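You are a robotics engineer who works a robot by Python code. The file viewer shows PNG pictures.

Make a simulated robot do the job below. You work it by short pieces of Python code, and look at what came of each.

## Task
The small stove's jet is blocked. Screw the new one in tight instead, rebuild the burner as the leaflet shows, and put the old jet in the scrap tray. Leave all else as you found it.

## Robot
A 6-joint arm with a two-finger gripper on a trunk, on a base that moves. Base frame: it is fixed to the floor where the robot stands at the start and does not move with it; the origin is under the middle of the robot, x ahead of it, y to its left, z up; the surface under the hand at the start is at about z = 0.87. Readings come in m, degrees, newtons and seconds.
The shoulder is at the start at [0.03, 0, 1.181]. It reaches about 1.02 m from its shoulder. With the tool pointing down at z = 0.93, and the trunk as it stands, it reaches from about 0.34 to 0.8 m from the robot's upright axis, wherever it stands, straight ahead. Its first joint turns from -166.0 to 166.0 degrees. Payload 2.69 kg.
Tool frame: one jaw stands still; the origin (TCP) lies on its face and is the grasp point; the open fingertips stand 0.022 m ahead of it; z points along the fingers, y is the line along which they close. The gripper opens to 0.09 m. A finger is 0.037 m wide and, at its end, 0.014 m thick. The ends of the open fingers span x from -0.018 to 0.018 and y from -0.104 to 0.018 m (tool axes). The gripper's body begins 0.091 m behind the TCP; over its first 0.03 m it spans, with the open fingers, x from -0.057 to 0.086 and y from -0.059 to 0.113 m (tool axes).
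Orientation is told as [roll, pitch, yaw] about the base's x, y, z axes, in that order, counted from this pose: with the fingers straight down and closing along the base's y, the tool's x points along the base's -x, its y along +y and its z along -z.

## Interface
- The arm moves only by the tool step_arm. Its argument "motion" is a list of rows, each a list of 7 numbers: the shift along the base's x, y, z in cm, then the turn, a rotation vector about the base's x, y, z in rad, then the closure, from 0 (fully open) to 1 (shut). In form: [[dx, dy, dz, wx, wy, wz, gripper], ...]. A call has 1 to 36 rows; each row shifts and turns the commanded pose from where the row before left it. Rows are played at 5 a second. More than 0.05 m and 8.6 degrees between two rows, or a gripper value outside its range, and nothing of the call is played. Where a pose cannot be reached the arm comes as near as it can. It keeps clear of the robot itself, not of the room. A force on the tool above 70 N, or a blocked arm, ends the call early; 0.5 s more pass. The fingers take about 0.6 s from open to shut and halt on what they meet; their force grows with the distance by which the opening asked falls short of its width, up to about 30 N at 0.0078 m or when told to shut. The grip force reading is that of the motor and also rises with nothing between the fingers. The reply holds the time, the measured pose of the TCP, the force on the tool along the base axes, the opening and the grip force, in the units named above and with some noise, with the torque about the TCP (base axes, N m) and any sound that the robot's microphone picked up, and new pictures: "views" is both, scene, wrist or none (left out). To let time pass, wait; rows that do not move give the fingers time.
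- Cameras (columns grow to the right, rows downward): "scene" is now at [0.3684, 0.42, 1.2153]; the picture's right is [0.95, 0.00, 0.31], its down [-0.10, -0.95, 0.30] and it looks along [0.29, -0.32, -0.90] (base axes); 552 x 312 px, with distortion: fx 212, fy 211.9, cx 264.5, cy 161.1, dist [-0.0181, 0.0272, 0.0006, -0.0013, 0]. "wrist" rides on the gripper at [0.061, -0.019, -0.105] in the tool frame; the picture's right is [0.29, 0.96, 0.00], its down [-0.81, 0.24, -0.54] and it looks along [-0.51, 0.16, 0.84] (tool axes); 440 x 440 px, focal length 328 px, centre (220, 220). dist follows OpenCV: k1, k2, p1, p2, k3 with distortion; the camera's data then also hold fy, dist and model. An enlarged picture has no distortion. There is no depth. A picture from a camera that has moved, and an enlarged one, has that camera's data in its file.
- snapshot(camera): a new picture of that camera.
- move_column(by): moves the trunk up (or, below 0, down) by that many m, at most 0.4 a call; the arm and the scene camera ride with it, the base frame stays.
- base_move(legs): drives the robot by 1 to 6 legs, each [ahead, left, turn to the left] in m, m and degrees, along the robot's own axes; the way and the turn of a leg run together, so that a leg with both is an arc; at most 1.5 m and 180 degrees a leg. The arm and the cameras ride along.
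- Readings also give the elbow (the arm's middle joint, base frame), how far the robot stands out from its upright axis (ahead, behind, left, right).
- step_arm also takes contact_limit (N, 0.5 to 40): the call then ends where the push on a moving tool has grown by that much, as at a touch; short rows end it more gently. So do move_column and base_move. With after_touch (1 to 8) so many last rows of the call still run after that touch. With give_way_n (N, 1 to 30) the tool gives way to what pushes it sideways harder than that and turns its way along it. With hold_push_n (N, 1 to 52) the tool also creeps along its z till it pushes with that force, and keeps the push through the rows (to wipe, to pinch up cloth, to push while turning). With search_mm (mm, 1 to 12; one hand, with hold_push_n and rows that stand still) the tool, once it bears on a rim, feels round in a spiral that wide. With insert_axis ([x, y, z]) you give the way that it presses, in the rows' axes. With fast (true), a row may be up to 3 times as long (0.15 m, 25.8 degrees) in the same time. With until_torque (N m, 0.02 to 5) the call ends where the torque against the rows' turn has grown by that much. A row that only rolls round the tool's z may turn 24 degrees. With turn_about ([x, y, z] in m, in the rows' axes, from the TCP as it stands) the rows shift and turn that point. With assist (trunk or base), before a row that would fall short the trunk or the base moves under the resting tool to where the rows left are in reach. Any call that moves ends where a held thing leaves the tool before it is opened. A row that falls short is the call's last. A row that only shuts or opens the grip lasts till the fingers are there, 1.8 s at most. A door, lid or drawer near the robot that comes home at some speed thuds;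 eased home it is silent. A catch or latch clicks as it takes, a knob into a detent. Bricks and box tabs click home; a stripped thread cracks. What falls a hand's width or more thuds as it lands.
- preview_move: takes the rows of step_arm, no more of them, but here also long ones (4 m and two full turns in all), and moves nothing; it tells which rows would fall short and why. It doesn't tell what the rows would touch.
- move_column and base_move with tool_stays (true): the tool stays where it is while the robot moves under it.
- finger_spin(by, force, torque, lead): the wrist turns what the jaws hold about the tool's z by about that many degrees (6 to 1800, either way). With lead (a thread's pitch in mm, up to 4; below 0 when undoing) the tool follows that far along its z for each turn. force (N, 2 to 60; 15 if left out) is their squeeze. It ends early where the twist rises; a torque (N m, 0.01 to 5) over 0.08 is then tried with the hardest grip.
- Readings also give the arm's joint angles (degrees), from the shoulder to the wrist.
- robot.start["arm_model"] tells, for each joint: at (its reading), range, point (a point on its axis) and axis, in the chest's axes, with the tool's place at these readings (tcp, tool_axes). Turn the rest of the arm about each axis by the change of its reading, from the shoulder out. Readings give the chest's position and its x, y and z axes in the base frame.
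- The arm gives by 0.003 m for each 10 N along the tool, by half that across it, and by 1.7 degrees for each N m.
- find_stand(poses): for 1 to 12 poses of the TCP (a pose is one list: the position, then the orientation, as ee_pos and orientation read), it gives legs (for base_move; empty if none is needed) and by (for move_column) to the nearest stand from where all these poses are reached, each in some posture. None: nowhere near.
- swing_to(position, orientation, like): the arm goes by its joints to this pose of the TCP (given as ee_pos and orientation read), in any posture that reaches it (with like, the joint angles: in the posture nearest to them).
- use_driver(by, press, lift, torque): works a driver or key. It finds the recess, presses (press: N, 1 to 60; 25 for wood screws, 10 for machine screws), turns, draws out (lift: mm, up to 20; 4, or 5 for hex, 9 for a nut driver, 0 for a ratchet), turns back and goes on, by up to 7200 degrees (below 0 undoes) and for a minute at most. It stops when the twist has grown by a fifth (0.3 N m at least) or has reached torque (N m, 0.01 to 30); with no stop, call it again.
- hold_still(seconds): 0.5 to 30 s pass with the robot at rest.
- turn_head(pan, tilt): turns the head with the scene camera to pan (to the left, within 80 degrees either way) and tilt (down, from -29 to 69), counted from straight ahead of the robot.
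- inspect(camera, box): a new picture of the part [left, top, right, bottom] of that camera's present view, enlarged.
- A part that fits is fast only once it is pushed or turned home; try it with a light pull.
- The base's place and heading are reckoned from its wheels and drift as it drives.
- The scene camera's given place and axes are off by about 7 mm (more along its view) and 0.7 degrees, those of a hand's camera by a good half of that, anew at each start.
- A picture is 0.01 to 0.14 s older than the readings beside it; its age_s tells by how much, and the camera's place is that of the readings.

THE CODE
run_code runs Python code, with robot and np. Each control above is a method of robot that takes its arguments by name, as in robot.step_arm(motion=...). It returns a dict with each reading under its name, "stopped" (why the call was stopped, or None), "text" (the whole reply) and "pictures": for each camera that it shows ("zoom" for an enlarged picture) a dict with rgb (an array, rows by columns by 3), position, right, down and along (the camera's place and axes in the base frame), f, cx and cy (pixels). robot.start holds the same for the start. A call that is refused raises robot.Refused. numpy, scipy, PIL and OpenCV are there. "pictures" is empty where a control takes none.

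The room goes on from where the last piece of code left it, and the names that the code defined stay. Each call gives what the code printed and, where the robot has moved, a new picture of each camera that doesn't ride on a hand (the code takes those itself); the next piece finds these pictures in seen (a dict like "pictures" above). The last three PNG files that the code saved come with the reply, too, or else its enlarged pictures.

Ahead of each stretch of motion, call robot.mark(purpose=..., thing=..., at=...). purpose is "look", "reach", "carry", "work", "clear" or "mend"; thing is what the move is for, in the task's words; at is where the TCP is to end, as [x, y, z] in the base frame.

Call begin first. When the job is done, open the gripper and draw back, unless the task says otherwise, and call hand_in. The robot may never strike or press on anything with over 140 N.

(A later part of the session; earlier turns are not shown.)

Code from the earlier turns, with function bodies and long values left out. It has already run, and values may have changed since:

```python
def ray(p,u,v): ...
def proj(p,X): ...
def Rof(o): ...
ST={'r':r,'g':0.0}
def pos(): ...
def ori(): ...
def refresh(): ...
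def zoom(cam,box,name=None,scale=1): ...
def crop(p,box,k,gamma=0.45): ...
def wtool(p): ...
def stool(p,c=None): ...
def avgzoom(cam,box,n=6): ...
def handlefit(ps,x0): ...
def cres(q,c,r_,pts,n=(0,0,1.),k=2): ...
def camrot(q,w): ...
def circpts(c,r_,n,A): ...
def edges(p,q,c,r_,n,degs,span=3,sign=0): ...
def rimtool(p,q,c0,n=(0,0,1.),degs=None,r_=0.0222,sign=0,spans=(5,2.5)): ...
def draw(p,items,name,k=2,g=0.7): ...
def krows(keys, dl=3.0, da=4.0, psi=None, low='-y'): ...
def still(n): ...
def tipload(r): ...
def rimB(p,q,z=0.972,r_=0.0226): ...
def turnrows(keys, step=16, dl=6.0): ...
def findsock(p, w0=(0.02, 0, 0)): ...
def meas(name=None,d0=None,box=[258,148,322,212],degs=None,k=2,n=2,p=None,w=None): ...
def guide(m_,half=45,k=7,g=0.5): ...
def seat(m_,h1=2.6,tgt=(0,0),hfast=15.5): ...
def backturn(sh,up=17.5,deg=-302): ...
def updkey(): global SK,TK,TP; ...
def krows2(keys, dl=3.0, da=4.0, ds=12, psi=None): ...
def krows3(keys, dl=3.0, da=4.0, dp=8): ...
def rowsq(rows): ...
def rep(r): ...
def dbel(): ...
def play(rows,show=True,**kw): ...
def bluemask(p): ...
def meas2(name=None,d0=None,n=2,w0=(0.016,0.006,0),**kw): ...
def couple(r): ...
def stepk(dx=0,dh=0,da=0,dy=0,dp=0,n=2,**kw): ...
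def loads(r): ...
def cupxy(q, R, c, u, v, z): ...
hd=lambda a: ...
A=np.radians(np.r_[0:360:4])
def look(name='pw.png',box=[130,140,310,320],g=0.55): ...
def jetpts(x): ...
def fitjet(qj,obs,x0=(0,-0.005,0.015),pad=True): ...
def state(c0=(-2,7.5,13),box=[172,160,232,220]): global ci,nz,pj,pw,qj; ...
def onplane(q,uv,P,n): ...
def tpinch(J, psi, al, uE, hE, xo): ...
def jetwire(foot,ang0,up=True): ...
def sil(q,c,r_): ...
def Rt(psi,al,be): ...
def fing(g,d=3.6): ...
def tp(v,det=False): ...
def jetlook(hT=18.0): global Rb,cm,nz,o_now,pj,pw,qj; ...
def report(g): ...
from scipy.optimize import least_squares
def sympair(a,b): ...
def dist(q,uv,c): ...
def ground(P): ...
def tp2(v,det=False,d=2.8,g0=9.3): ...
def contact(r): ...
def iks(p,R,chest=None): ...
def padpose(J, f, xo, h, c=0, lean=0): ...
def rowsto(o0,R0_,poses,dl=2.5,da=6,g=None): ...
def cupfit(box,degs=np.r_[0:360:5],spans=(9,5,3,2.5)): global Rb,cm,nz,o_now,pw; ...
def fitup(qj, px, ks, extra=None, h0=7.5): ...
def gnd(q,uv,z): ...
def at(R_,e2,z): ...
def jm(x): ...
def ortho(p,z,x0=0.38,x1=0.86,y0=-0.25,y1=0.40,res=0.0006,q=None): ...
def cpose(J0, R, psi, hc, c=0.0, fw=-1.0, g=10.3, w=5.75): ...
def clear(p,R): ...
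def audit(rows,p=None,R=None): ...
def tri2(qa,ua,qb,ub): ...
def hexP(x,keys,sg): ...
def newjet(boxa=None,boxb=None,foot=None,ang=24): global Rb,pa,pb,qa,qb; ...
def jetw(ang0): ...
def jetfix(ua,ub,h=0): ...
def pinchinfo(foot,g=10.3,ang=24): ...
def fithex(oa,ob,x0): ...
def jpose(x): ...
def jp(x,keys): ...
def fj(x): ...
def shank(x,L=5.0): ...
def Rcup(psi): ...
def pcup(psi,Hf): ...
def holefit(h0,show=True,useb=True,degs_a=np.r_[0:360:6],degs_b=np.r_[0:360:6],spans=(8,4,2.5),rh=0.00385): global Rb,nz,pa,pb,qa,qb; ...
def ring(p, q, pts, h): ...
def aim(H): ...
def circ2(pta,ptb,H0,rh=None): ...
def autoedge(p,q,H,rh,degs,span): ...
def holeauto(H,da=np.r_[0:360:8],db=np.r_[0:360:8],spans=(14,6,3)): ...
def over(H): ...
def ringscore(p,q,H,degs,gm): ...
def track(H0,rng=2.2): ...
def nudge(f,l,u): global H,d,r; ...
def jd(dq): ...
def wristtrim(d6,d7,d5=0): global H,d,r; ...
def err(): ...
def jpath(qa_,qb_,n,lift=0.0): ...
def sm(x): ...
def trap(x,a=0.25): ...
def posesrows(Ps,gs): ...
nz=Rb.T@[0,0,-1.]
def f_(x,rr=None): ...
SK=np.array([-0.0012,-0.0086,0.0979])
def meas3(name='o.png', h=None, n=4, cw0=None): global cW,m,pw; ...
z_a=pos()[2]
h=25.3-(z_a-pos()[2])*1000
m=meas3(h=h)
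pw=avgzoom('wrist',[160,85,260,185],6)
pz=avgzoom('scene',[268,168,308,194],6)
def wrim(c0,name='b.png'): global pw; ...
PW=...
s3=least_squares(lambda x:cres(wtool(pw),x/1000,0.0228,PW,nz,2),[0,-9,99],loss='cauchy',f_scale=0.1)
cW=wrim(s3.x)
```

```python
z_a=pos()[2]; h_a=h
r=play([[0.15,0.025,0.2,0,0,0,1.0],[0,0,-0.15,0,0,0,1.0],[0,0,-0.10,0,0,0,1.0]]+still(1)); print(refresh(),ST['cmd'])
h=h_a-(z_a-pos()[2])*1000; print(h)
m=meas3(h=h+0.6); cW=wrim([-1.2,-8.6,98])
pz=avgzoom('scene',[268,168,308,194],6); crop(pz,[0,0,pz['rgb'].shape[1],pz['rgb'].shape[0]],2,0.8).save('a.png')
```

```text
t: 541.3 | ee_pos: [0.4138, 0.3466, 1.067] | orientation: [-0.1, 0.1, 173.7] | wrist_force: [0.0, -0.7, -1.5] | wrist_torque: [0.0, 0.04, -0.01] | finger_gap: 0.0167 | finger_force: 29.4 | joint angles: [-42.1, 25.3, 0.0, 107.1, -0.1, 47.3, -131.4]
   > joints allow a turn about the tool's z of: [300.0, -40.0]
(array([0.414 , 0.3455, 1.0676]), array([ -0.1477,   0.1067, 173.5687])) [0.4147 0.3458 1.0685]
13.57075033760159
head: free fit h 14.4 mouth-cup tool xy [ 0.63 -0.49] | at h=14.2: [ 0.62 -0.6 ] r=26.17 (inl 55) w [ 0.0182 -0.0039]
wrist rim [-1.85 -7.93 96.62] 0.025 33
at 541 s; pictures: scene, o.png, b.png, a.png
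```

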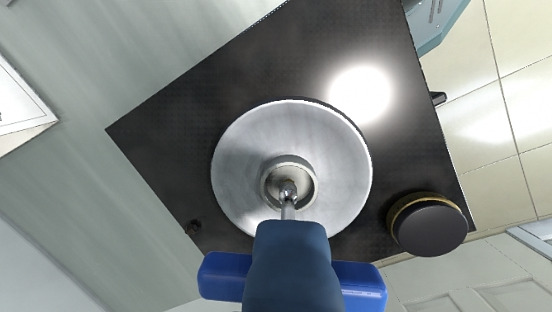

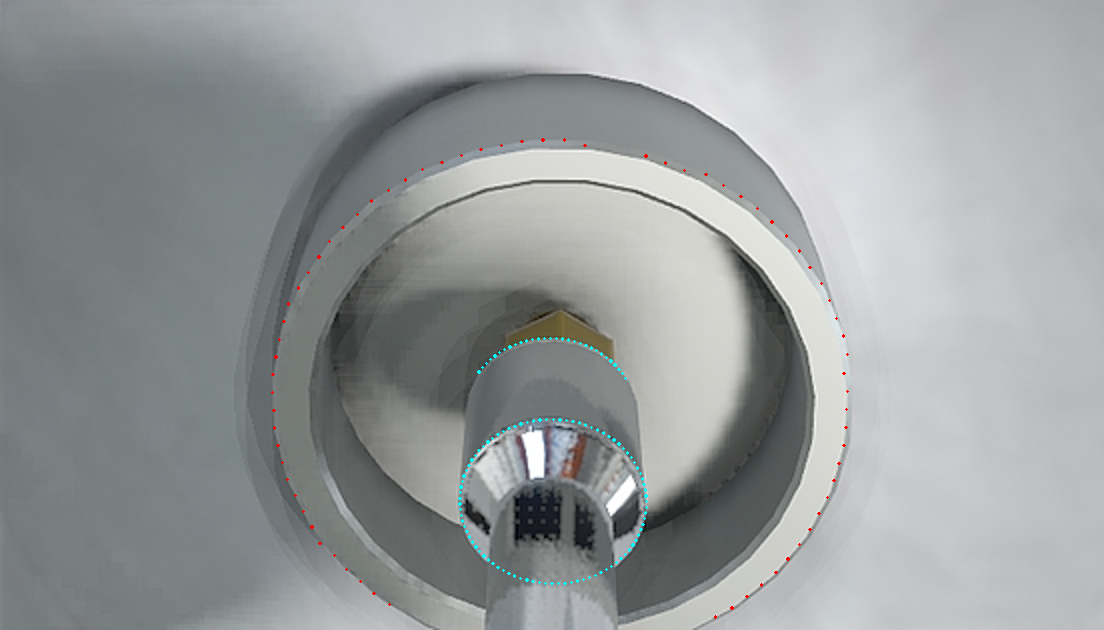

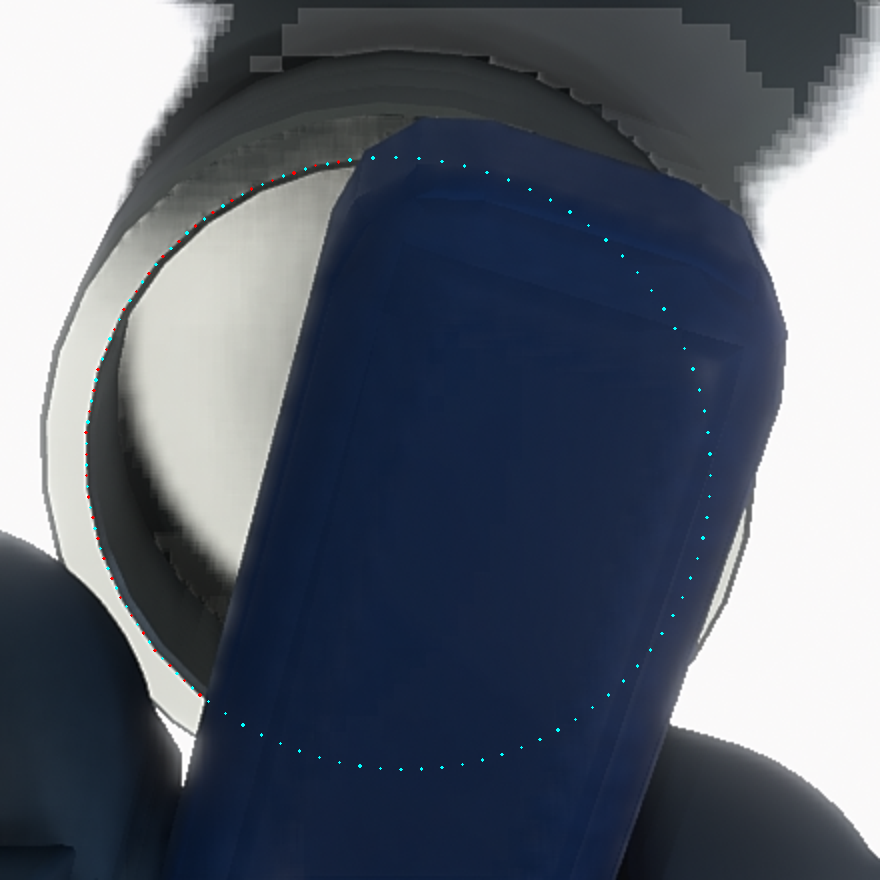

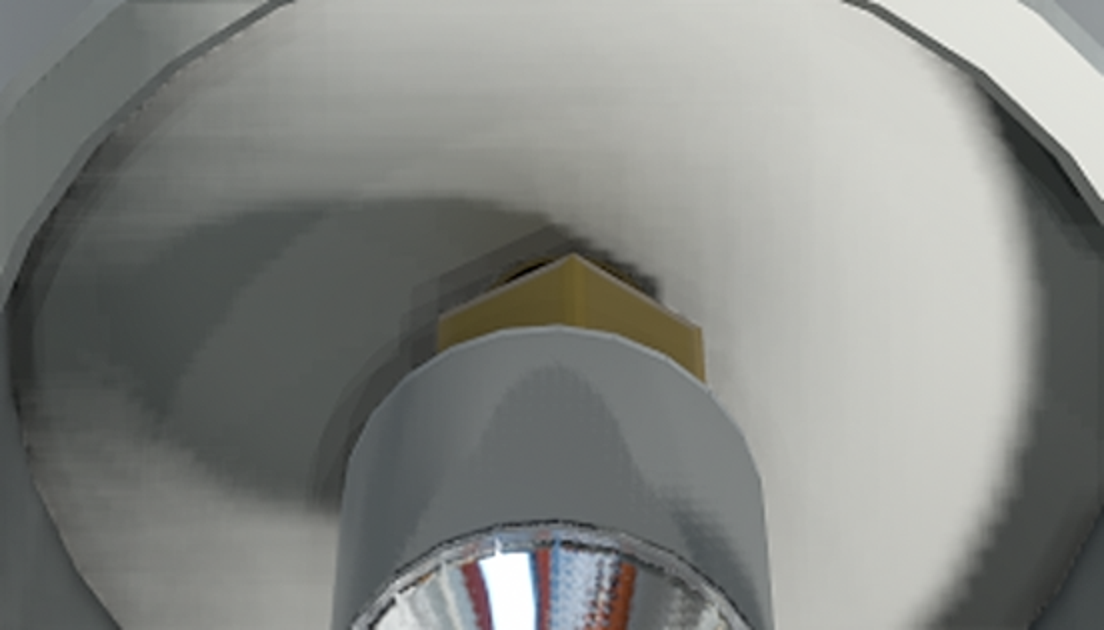

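```python
def stepdown(dz,sh=(0,0),lim=2.5):
    global h,m,cW,r
    z_a=pos()[2]; h_a=h; N=int(np.ceil(dz/1.5))
    r=play([[sh[0]/10/N,sh[1]/10/N,-dz/10/N,0,0,0,1.0]]*N+still(3),contact_limit=lim); print(refresh(),ST['cmd'])
    h=h_a-(z_a-pos()[2])*1000; print('h',h)
    look3()
def look3():
    global m,cW
    m=meas3(h=h+0.6); cW=wrim([-1.2,-8.6,83.5+h],'o.png')
    pz=avgzoom('scene',[268,168,308,194],6); crop(pz,[0,0,pz['rgb'].shape[1],pz['rgb'].shape[0]],2,0.8).save('a.png')
stepdown(1.4)
```

```text
t: 542.3 | ee_pos: [0.413, 0.3458, 1.0655] | orientation: [0.0, 0.1, 173.7] | wrist_force: [0.9, -1.3, 0.2] | wrist_torque: [-0.09, 0.04, 0.0] | finger_gap: 0.0167 | finger_force: 29.9 | joint angles: [-42.1, 25.5, 0.0, 107.1, -0.1, 47.2, -131.4]
   > mean force: [-0.59, -0.26, -0.46]
   > joints allow a turn about the tool's z of: [300.0, -40.0]
(array([0.4119, 0.3455, 1.0663]), array([ -0.0873,  -0.0365, 173.5994])) [0.4147 0.3458 1.0671]
h 12.242840721599435
head: free fit h 13.0 mouth-cup tool xy [ 0.2  -0.53] | at h=12.8: [ 0.2  -0.59] r=26.18 (inl 64) w [ 0.0182 -0.0039]
wrist rim [-1.34 -7.91 94.97] 0.028 33
at 542 s; pictures: scene, o.png, a.png
```

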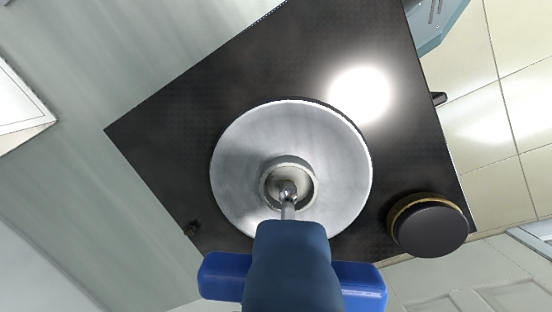

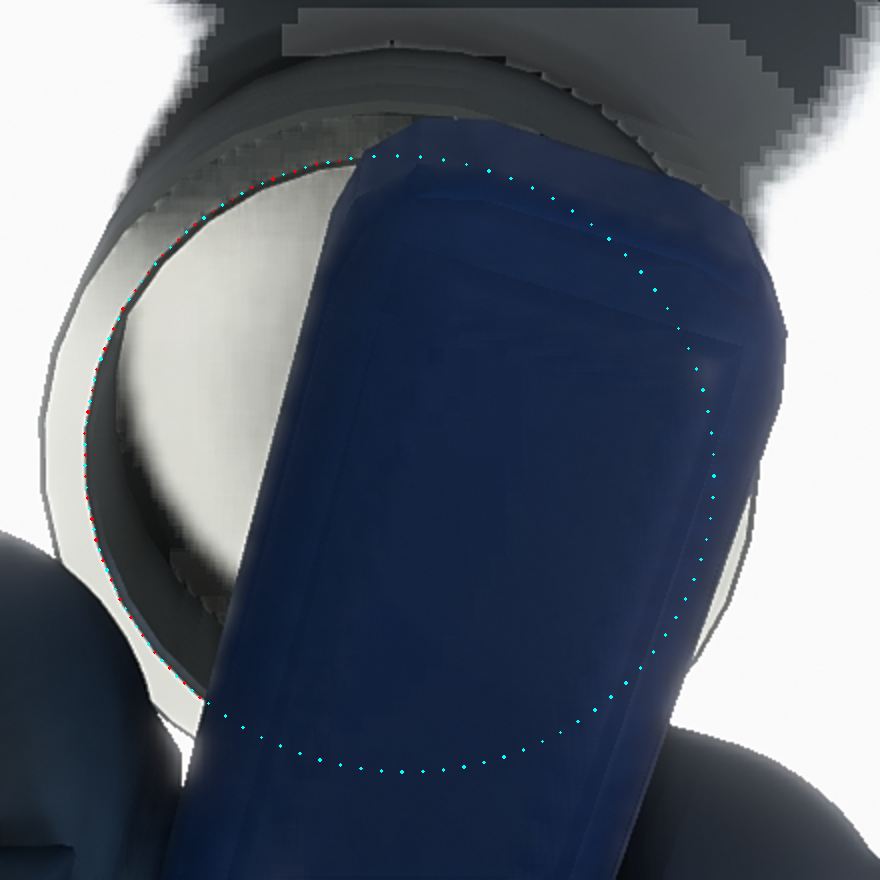

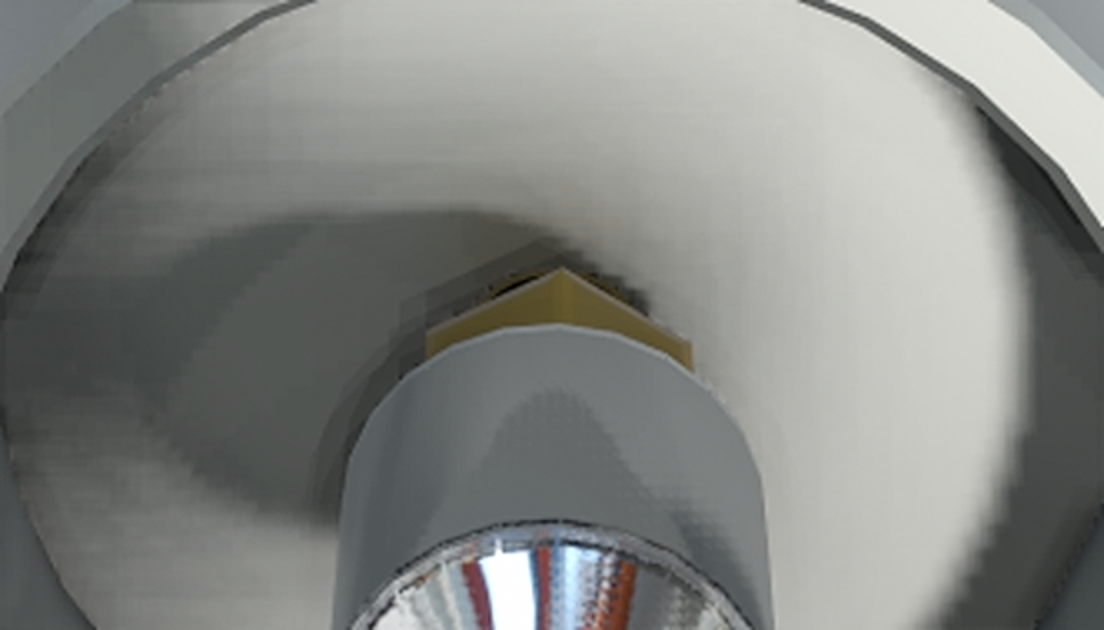

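```python
stepdown(3.0)
```

```text
t: 543.5 | ee_pos: [0.4142, 0.3454, 1.0633] | orientation: [0.0, 0.0, 173.7] | wrist_force: [-1.4, -1.1, -0.5] | wrist_torque: [-0.08, 0.12, -0.03] | finger_gap: 0.0167 | finger_force: 29.8 | joint angles: [-42.0, 25.7, 0.0, 107.2, 0.0, 47.0, -131.6]
   > mean force: [-1.73, -0.5, -0.36]
   > joints allow a turn about the tool's z of: [300.0, -40.0]
(array([0.4125, 0.3442, 1.0638]), array([ -0.0607,  -0.0252, 173.6494])) [0.4147 0.3458 1.0641]
h 9.739585083733305
head: free fit h 10.1 mouth-cup tool xy [0.4  0.36] | at h=10.3: [0.41 0.5 ] r=26.24 (inl 59) w [ 0.0177 -0.0039]
wrist rim [-1.66 -8.7  92.44] 0.039 30
at 544 s; pictures: scene, o.png, a.png
```

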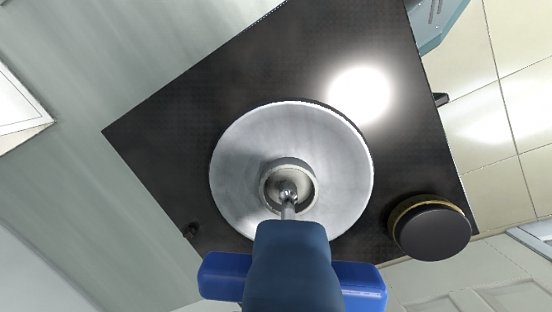

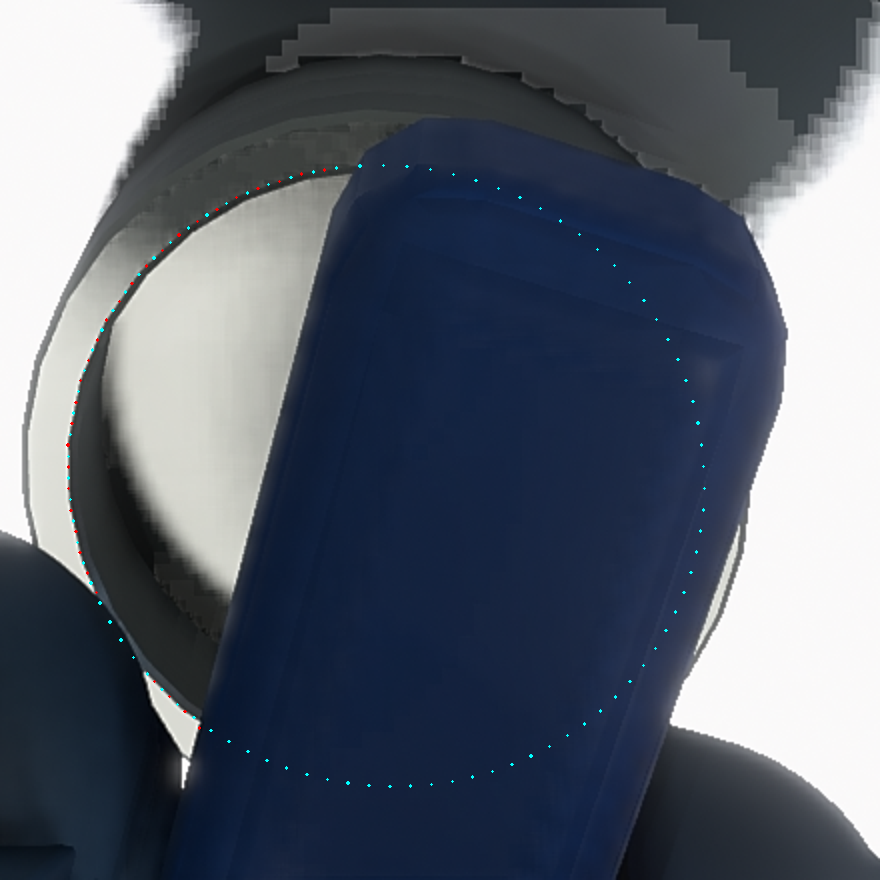

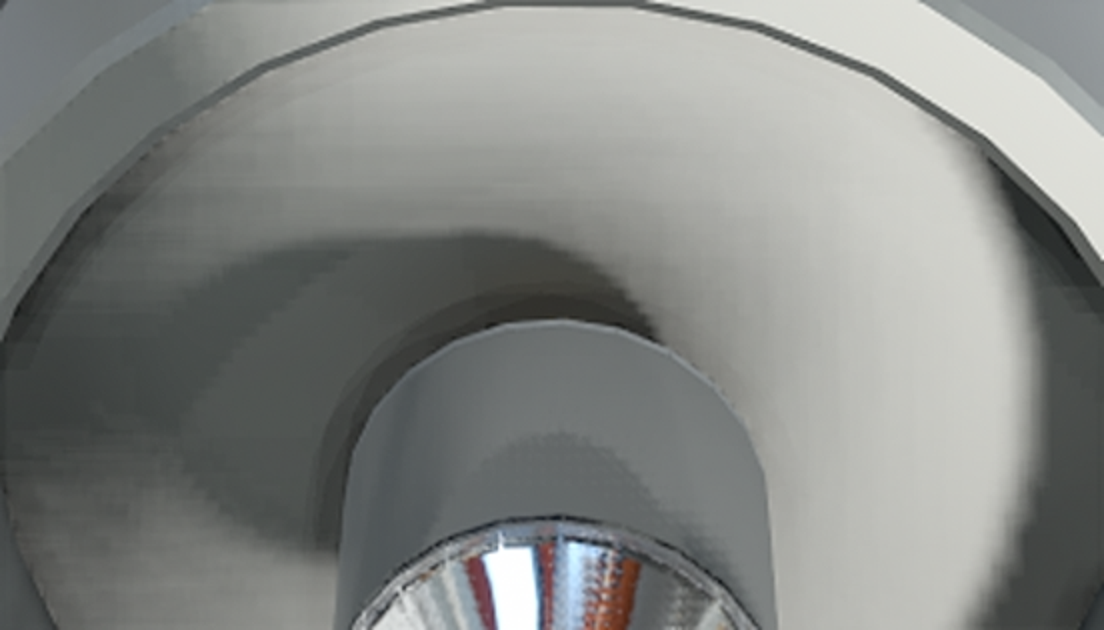

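```python
stepdown(6.0,sh=(-0.6,-0.1),lim=3.5)
```

```text
t: 545.1 | ee_pos: [0.4126, 0.346, 1.0584] | orientation: [0.0, 0.1, 173.6] | wrist_force: [0.2, -1.9, -0.8] | wrist_torque: [-0.19, 0.05, 0.02] | finger_gap: 0.0167 | finger_force: 29.7 | joint angles: [-42.2, 26.2, 0.0, 107.4, -0.3, 46.2, -131.2]
   > mean force: [-0.64, -1.77, -0.35]
   > joints allow a turn about the tool's z of: [300.0, -40.0]
(array([0.4123, 0.3448, 1.0586]), array([  0.0611,   0.042 , 173.5661])) [0.4141 0.3457 1.0581]
h 4.508480256211101
head: free fit h 4.5 mouth-cup tool xy [0.04 0.24] | at h=5.1: [0.06 0.58] r=26.30 (inl 53) w [ 0.0168 -0.0044]
wrist rim [-1.46 -8.37 87.15] 0.026 25
at 545 s; pictures: scene, o.png, a.png
```

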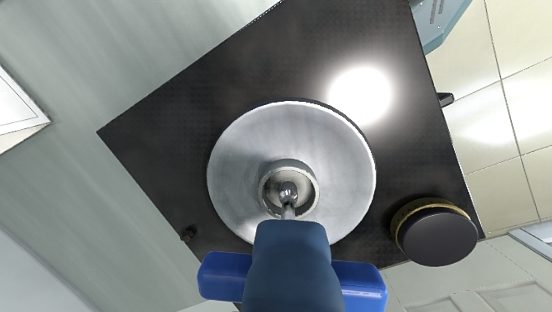

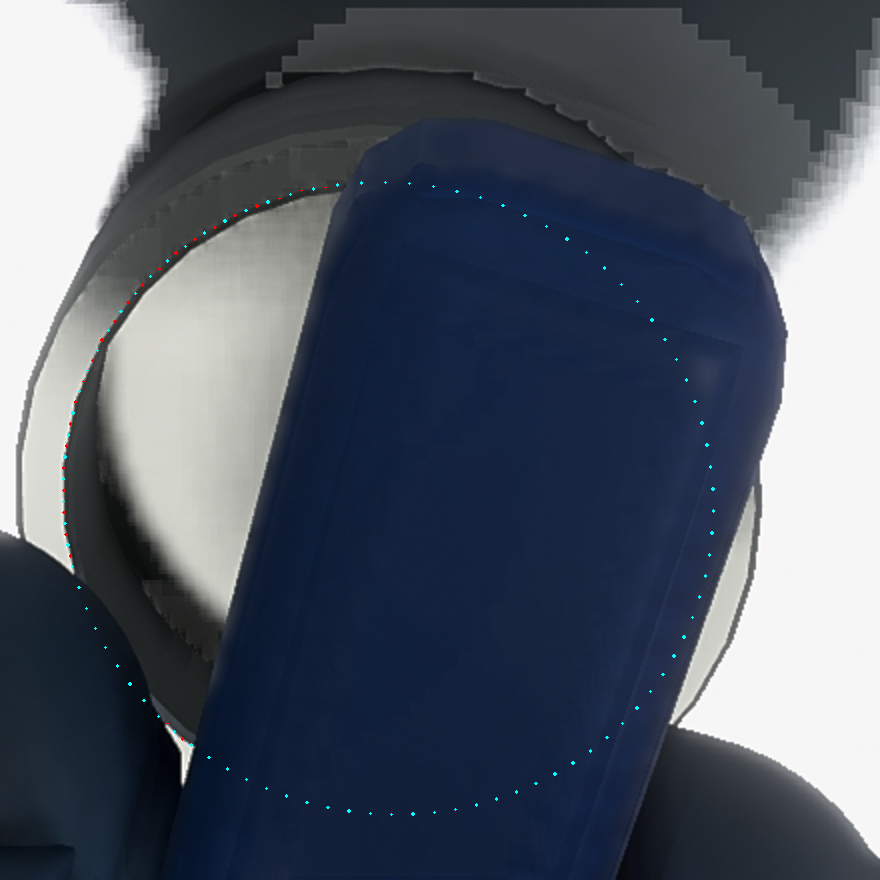

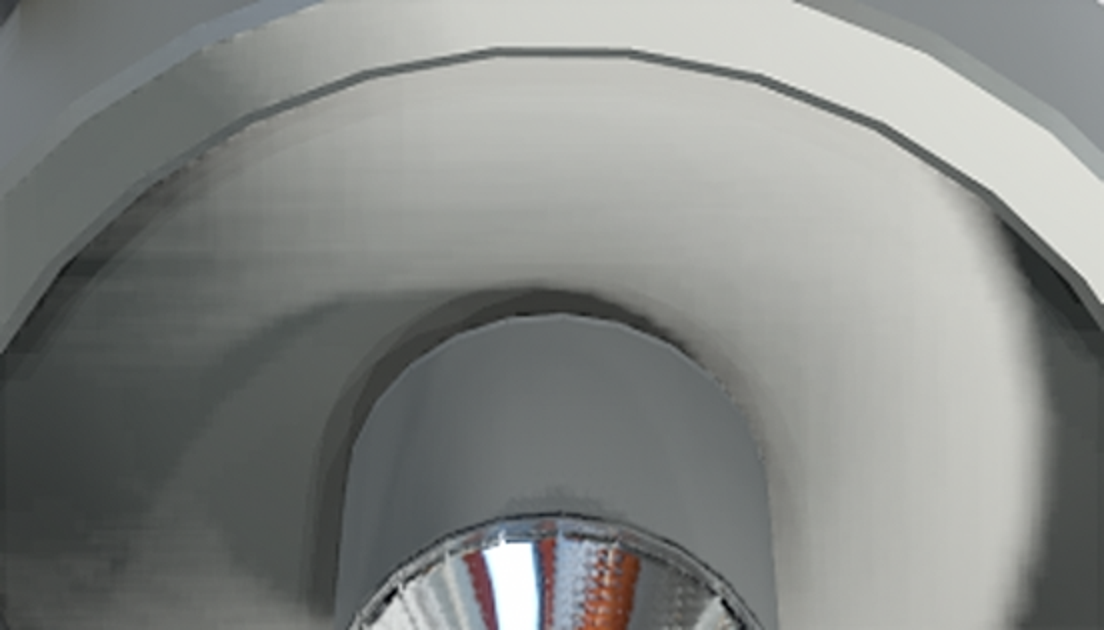

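```python
robot.mark(purpose='work',thing='new jet',at=[0.414,0.346,1.057])
def rep2(r):
    mf=[l for l in r['text'].split('\n') if l.startswith('mean force')]
    print('yaw %.1f z %.4f F %s %s T %s j7 %.1f'%(r['orientation'][2],r['ee_pos'][2],r['wrist_force'],mf,r['wrist_torque'],r['joint angles'][6]),r['stopped'],[l for l in r['text'].split('\n') if 'sound' in l or 'click' in l or 'crack' in l])
r=play(turnrows([(-6,[0,-0.5,-0.5]),(-104,[0,0,-0.5])],step=8.4)+still(2),until_torque=0.25,show=False); rep2(r); print(r['text'][-300:])
print(refresh(),ST['cmd']); h=4.5-(1.0586-pos()[2])*1000; look3()
```

```text
yaw 63.6 z 1.0584 F [3.6, 0.8, -0.4] ['mean force: [3.51, 0.35, -0.12]'] T [0.09, -0.31, 0.03] j7 -19.2 None []
z of: [190.0, -150.0]
trunk travel left (down, up): [-0.25, 0.29]
robot x, y, heading: [0.0003, -0.0028, -0.2]
stands out: [0.469, 0.27, 0.439, 0.27]
chest position: [0.0031, 0.0024, 1.1809]
chest axes: [[1.0, -0.0001, -0.0027], [0.0, 1.0, -0.0017], [0.0027, 0.0017, 1.0]]
head pan, tilt: [5.0, 19.9]
(array([0.4043, 0.3575, 1.0588]), array([-0.6666, -0.2937, 63.6993])) [0.4057 0.3566 1.0571]
head: free fit h 5.4 mouth-cup tool xy [0.47 1.1 ] | at h=5.3: [0.45 1.03] r=26.18 (inl 41) w [ 0.0214 -0.0081]
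wrist rim [-1.91 -9.13 87.83] 0.03 26
at 548 s; pictures: scene, o.png, a.png
```

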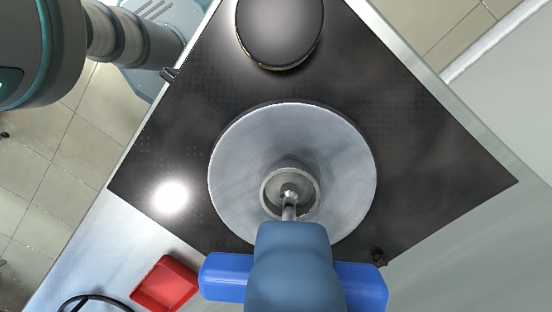

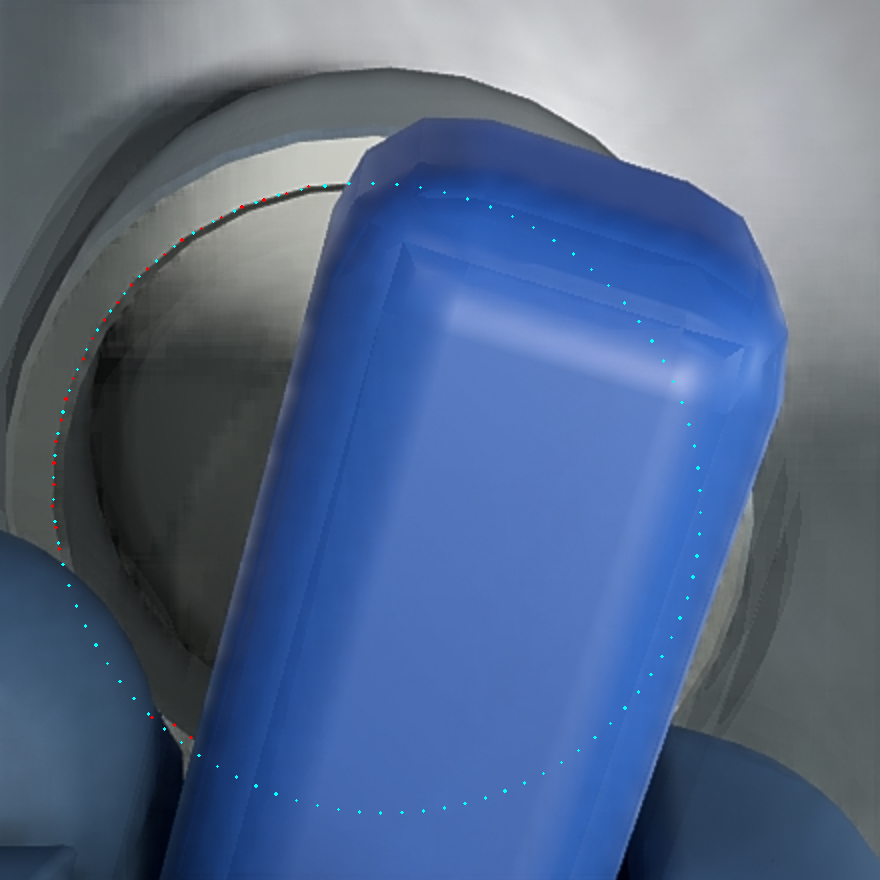

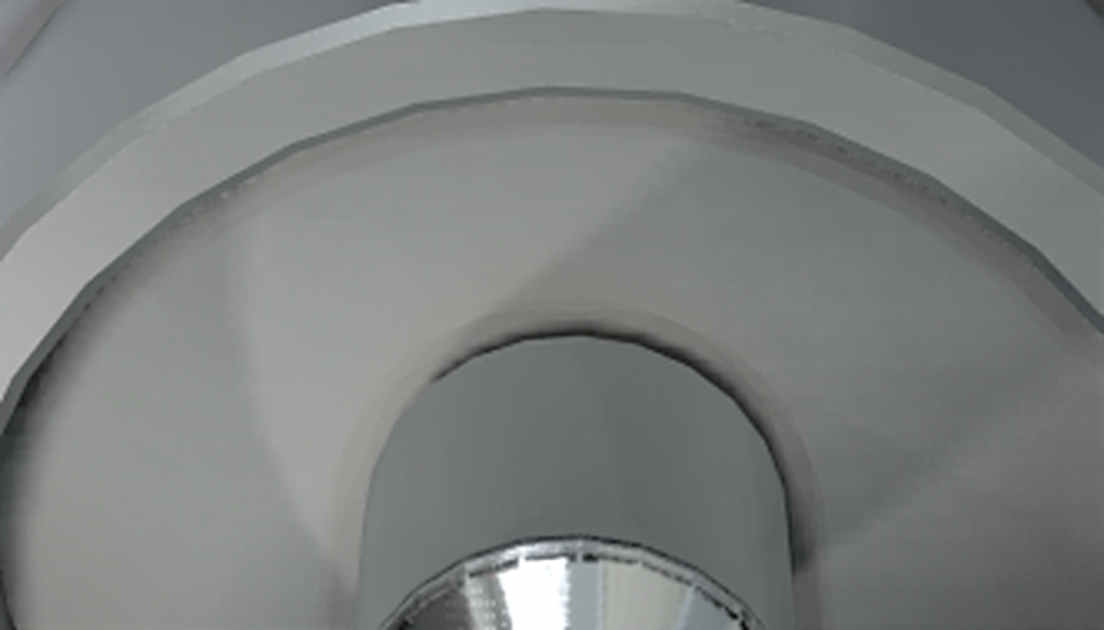

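```python
TP=np.array([0.0,-0.0086,0.0979])
r=play(turnrows([(-12,[1.0,0.1,-0.3]),(-158,[0,0,-0.6]),(-10,[0,0,0])],step=16)+still(2),until_torque=0.25,fast=True,show=False); rep2(r)
print(refresh(),ST['cmd']); h=4.5-(1.0586-pos()[2])*1000; look3()
```

```text
yaw -116.3 z 1.0567 F [1.9, 1.4, -1.7] ['mean force: [1.47, -0.02, -1.76]'] T [0.06, -0.22, -0.03] j7 157.8 None []
(array([0.4211, 0.3493, 1.0573]), array([   0.07  ,    0.5789, -116.1787])) [0.4221 0.3491 1.0562]
head: free fit h 2.3 mouth-cup tool xy [0.26 0.08] | at h=3.8: [0.3  0.88] r=26.44 (inl 57) w [ 0.0139 -0.0088]
wrist rim [-1.97 -8.34 86.03] 0.025 23
at 551 s; pictures: scene, o.png, a.png
```

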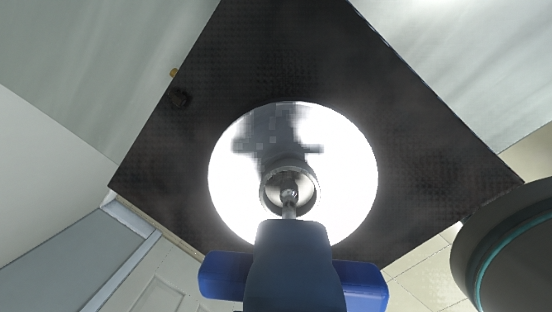

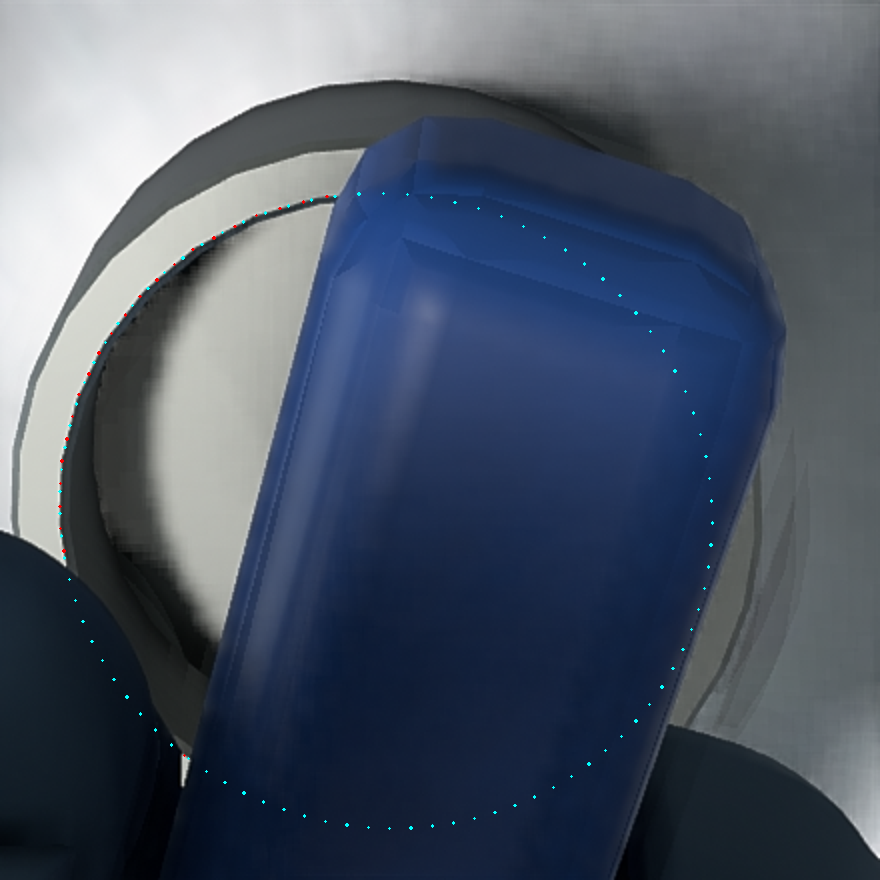

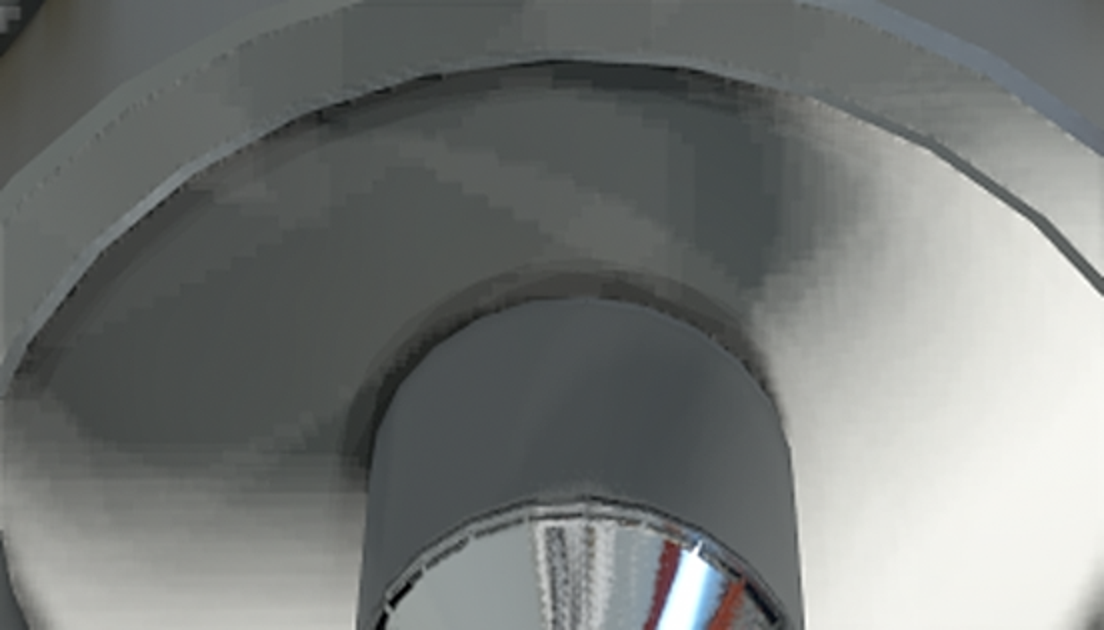

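```python
r=backturn([0.7,0,0],up=15.0,deg=302); rep2(r); print(refresh(),ST['cmd'])
h=4.5-(1.0586-pos()[2])*1000; print(h); look3()
```

```text
yaw -174.6 z 1.0715 F [0.1, 0.8, -1.4] [] T [0.0, -0.01, -0.03] j7 -143.5 None []
(array([0.4136, 0.3439, 1.0725]), array([  -0.1371,    0.0973, -174.6044])) [0.4159 0.3444 1.0712]
18.351391030222704
head: free fit h 19.4 mouth-cup tool xy [-0.89  2.61] | at h=19.0: [-0.88  2.37] r=26.12 (inl 52) w [ 0.0139 -0.0078]
wrist rim [ -1.11  -9.15 100.81] 0.029 34
at 556 s; pictures: scene, o.png, a.png
```

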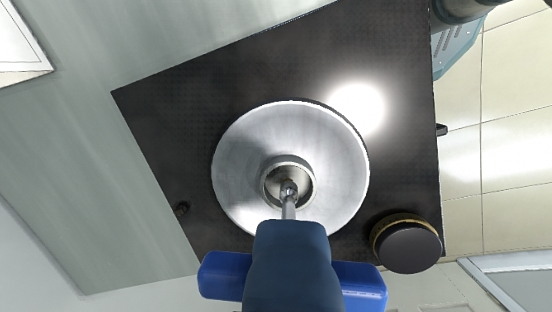

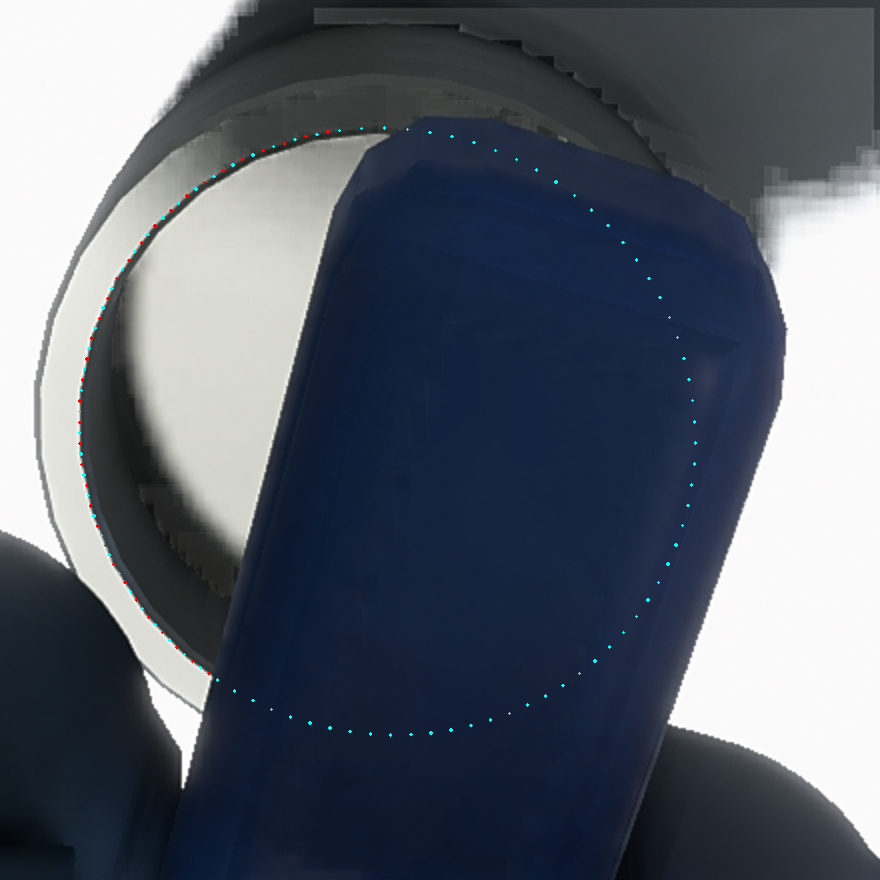

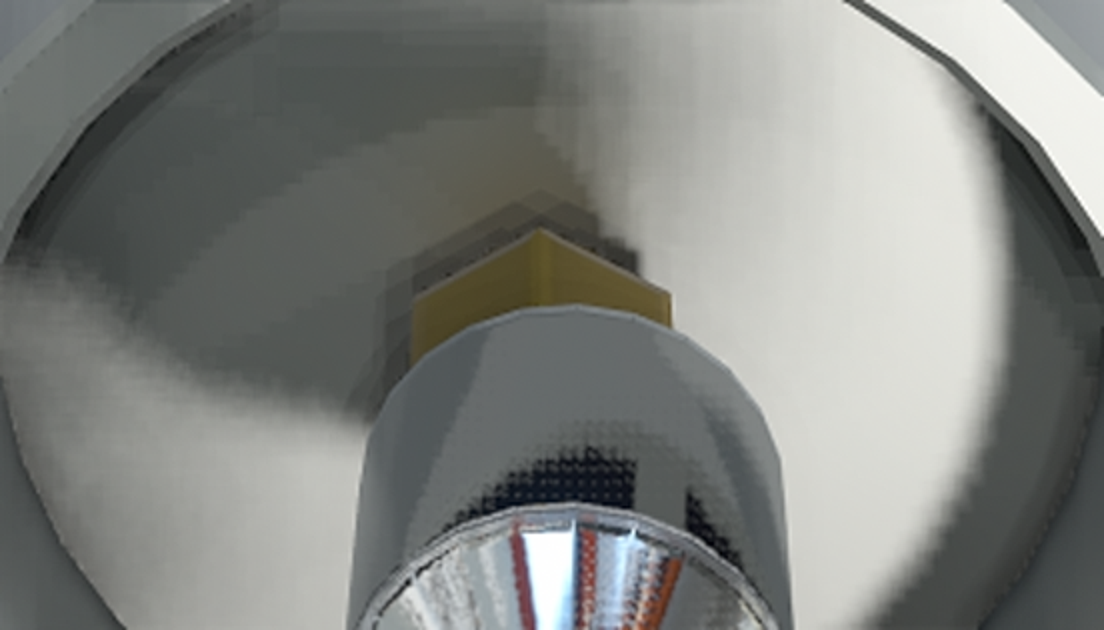

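```python
def footh(u,v,box=[268,168,308,194],k=2):
    # height of the jet's near lower corner above the cup floor, from a pick in a.png
    pz=zoom('scene',box); w_=findsock(m,(0.016,0.0,0)); q=camrot(stool(pz),w_); R=Rof(m['o'])
    o_,d_=ray(q,u/k,v/k); o_=R@(o_-m['c'])*1000; d_=R@d_
    from scipy.optimize import brentq
    f=lambda z:np.linalg.norm((o_+d_*(z-13.4-o_[2])/d_[2])[:2])-5.74
    z=brentq(f,-3,8); p=(o_+d_*(z-13.4-o_[2])/d_[2]); return z,np.degrees(np.arctan2(p[1],p[0]))%60
print(footh(541,229),(ori()[2]+30)%60)
def reseat(sh,h0,h1,hf=13.0):
    play(turnrows([(0,[sh[0],sh[1],-(h0-hf)*0.55]),(0,[0,0,-(h0-hf)*0.45])],dl=6),show=False)
    z0=pos()[2]; r=play(turnrows([(0,[0,0,h1-hf])],dl=3.5)+still(2),contact_limit=4.0,show=False); refresh()
    print('seat: h now %.1f'%(4.5-(1.0586-pos()[2])*1000),tipload(r)); rep2(r); return r
r=reseat([0.6,2.0],18.1,3.0)
```

```text
(1.8123070986181438, np.float64(36.70213005717186)) 35.39558612198783
seat: h now 11.4 tip side load (e1,e2,z) -0.3 0.1 0.0
yaw -174.3 z 1.0653 F [-0.1, 0.6, -0.7] [] T [0.0, 0.03, 0.0] j7 -143.8 stopped in row 3: the force on the tool changed by as much as was asked; the commanded pose now lies on the row's line, as far along as the tool got []
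at 558 s; pictures: scene, 2967_zoom.png
```

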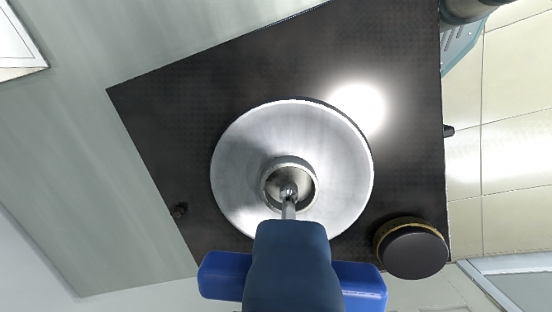

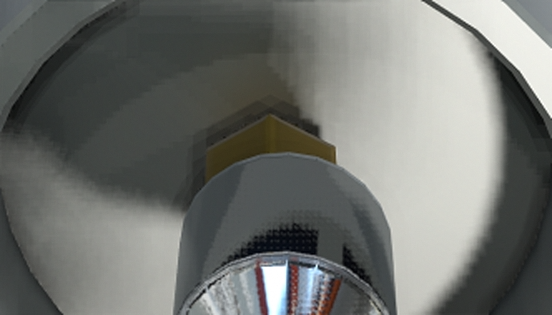

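```python
h=4.5-(1.0586-pos()[2])*1000; print(h,ST['cmd'],r['text']); look3()
```

```text
11.395852180760276 [0.4166 0.3467 1.0653] t: 557.7
ee_pos: [0.4166, 0.3467, 1.0653]
orientation: [0.0, 0.0, -174.3]
wrist_force: [-0.1, 0.6, -0.7]
wrist_torque: [0.0, 0.03, 0.0]
finger_gap: 0.0167
finger_force: 30.1
joint angles: [-42.0, 25.8, 0.0, 106.8, 0.0, 47.3, -143.8]
elbow: [0.1885, 0.1402, 1.5317]
joints allow a turn about the tool's z of: [310.0, -30.0]
trunk travel left (down, up): [-0.25, 0.29]
robot x, y, heading: [0.0003, -0.0028, -0.2]
stands out: [0.501, 0.27, 0.408, 0.27]
chest position: [0.0028, 0.0025, 1.1809]
chest axes: [[1.0, 0.0, -0.0023], [0.0, 1.0, -0.0017], [0.0023, 0.0017, 1.0]]
head pan, tilt: [5.0, 19.9]
stopped in row 3: the force on the tool changed by as much as was asked; the commanded pose now lies on the row's line, as far along as the tool got
head: free fit h 12.7 mouth-cup tool xy [0.38 1.42] | at h=12.0: [0.38 1.02] r=26.07 (inl 49) w [ 0.0139 -0.0069]
wrist rim [-2.09 -7.85 93.87] 0.026 33
at 558 s; pictures: o.png, a.png
```

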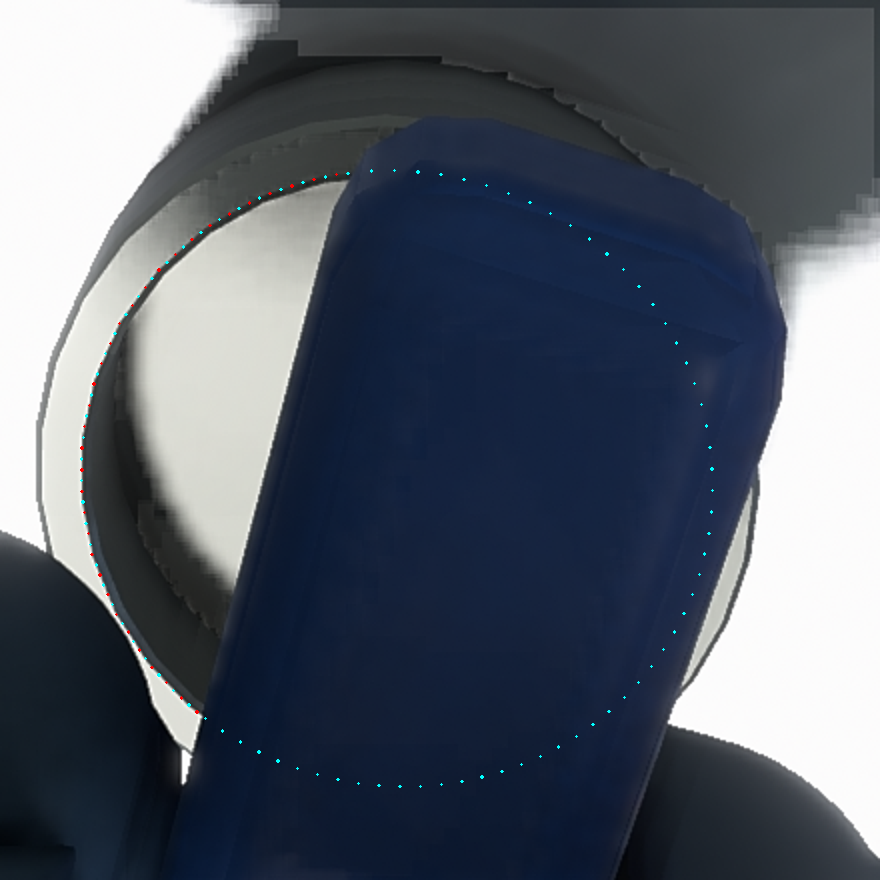

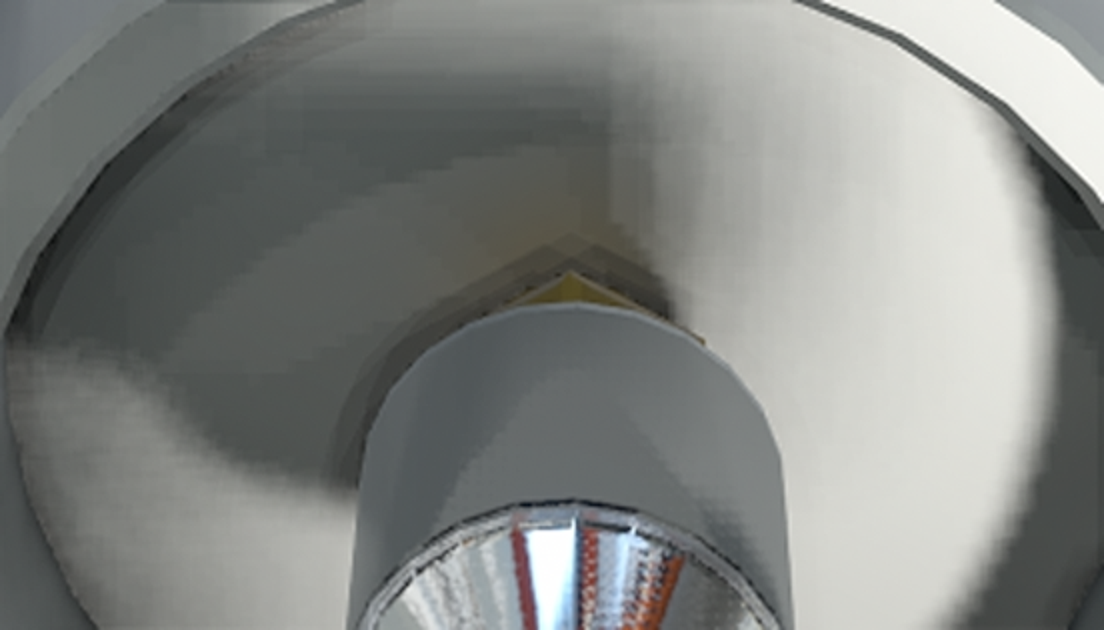

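```python
r=play(turnrows([(0,[0.2,1.3,0.0]),(0,[0,0,-1.5]),(0,[0,0,-7.0])],dl=3.5)+still(2),contact_limit=4.5,show=False); refresh(); rep2(r); print(tipload(r),ST['cmd'])
h=4.5-(1.0586-pos()[2])*1000; print(h); look3()
```

```text
yaw -174.3 z 1.0652 F [0.1, -0.3, -0.7] [] T [-0.02, -0.02, -0.02] j7 -143.7 stopped in row 3: the force on the tool changed by as much as was asked; the commanded pose now lies on the row's line, as far along as the tool got []
tip side load (e1,e2,z) 0.1 -0.3 -0.0 [0.4153 0.3482 1.0652]
11.303994281276537
head: free fit h 13.0 mouth-cup tool xy [0.5  0.61] | at h=11.9: [0.47 0.06] r=26.03 (inl 54) w [ 0.0116 -0.0079]
wrist rim [ -2.88 -10.4  100.66] 0.158 25
at 559 s; pictures: scene, o.png, a.png
```

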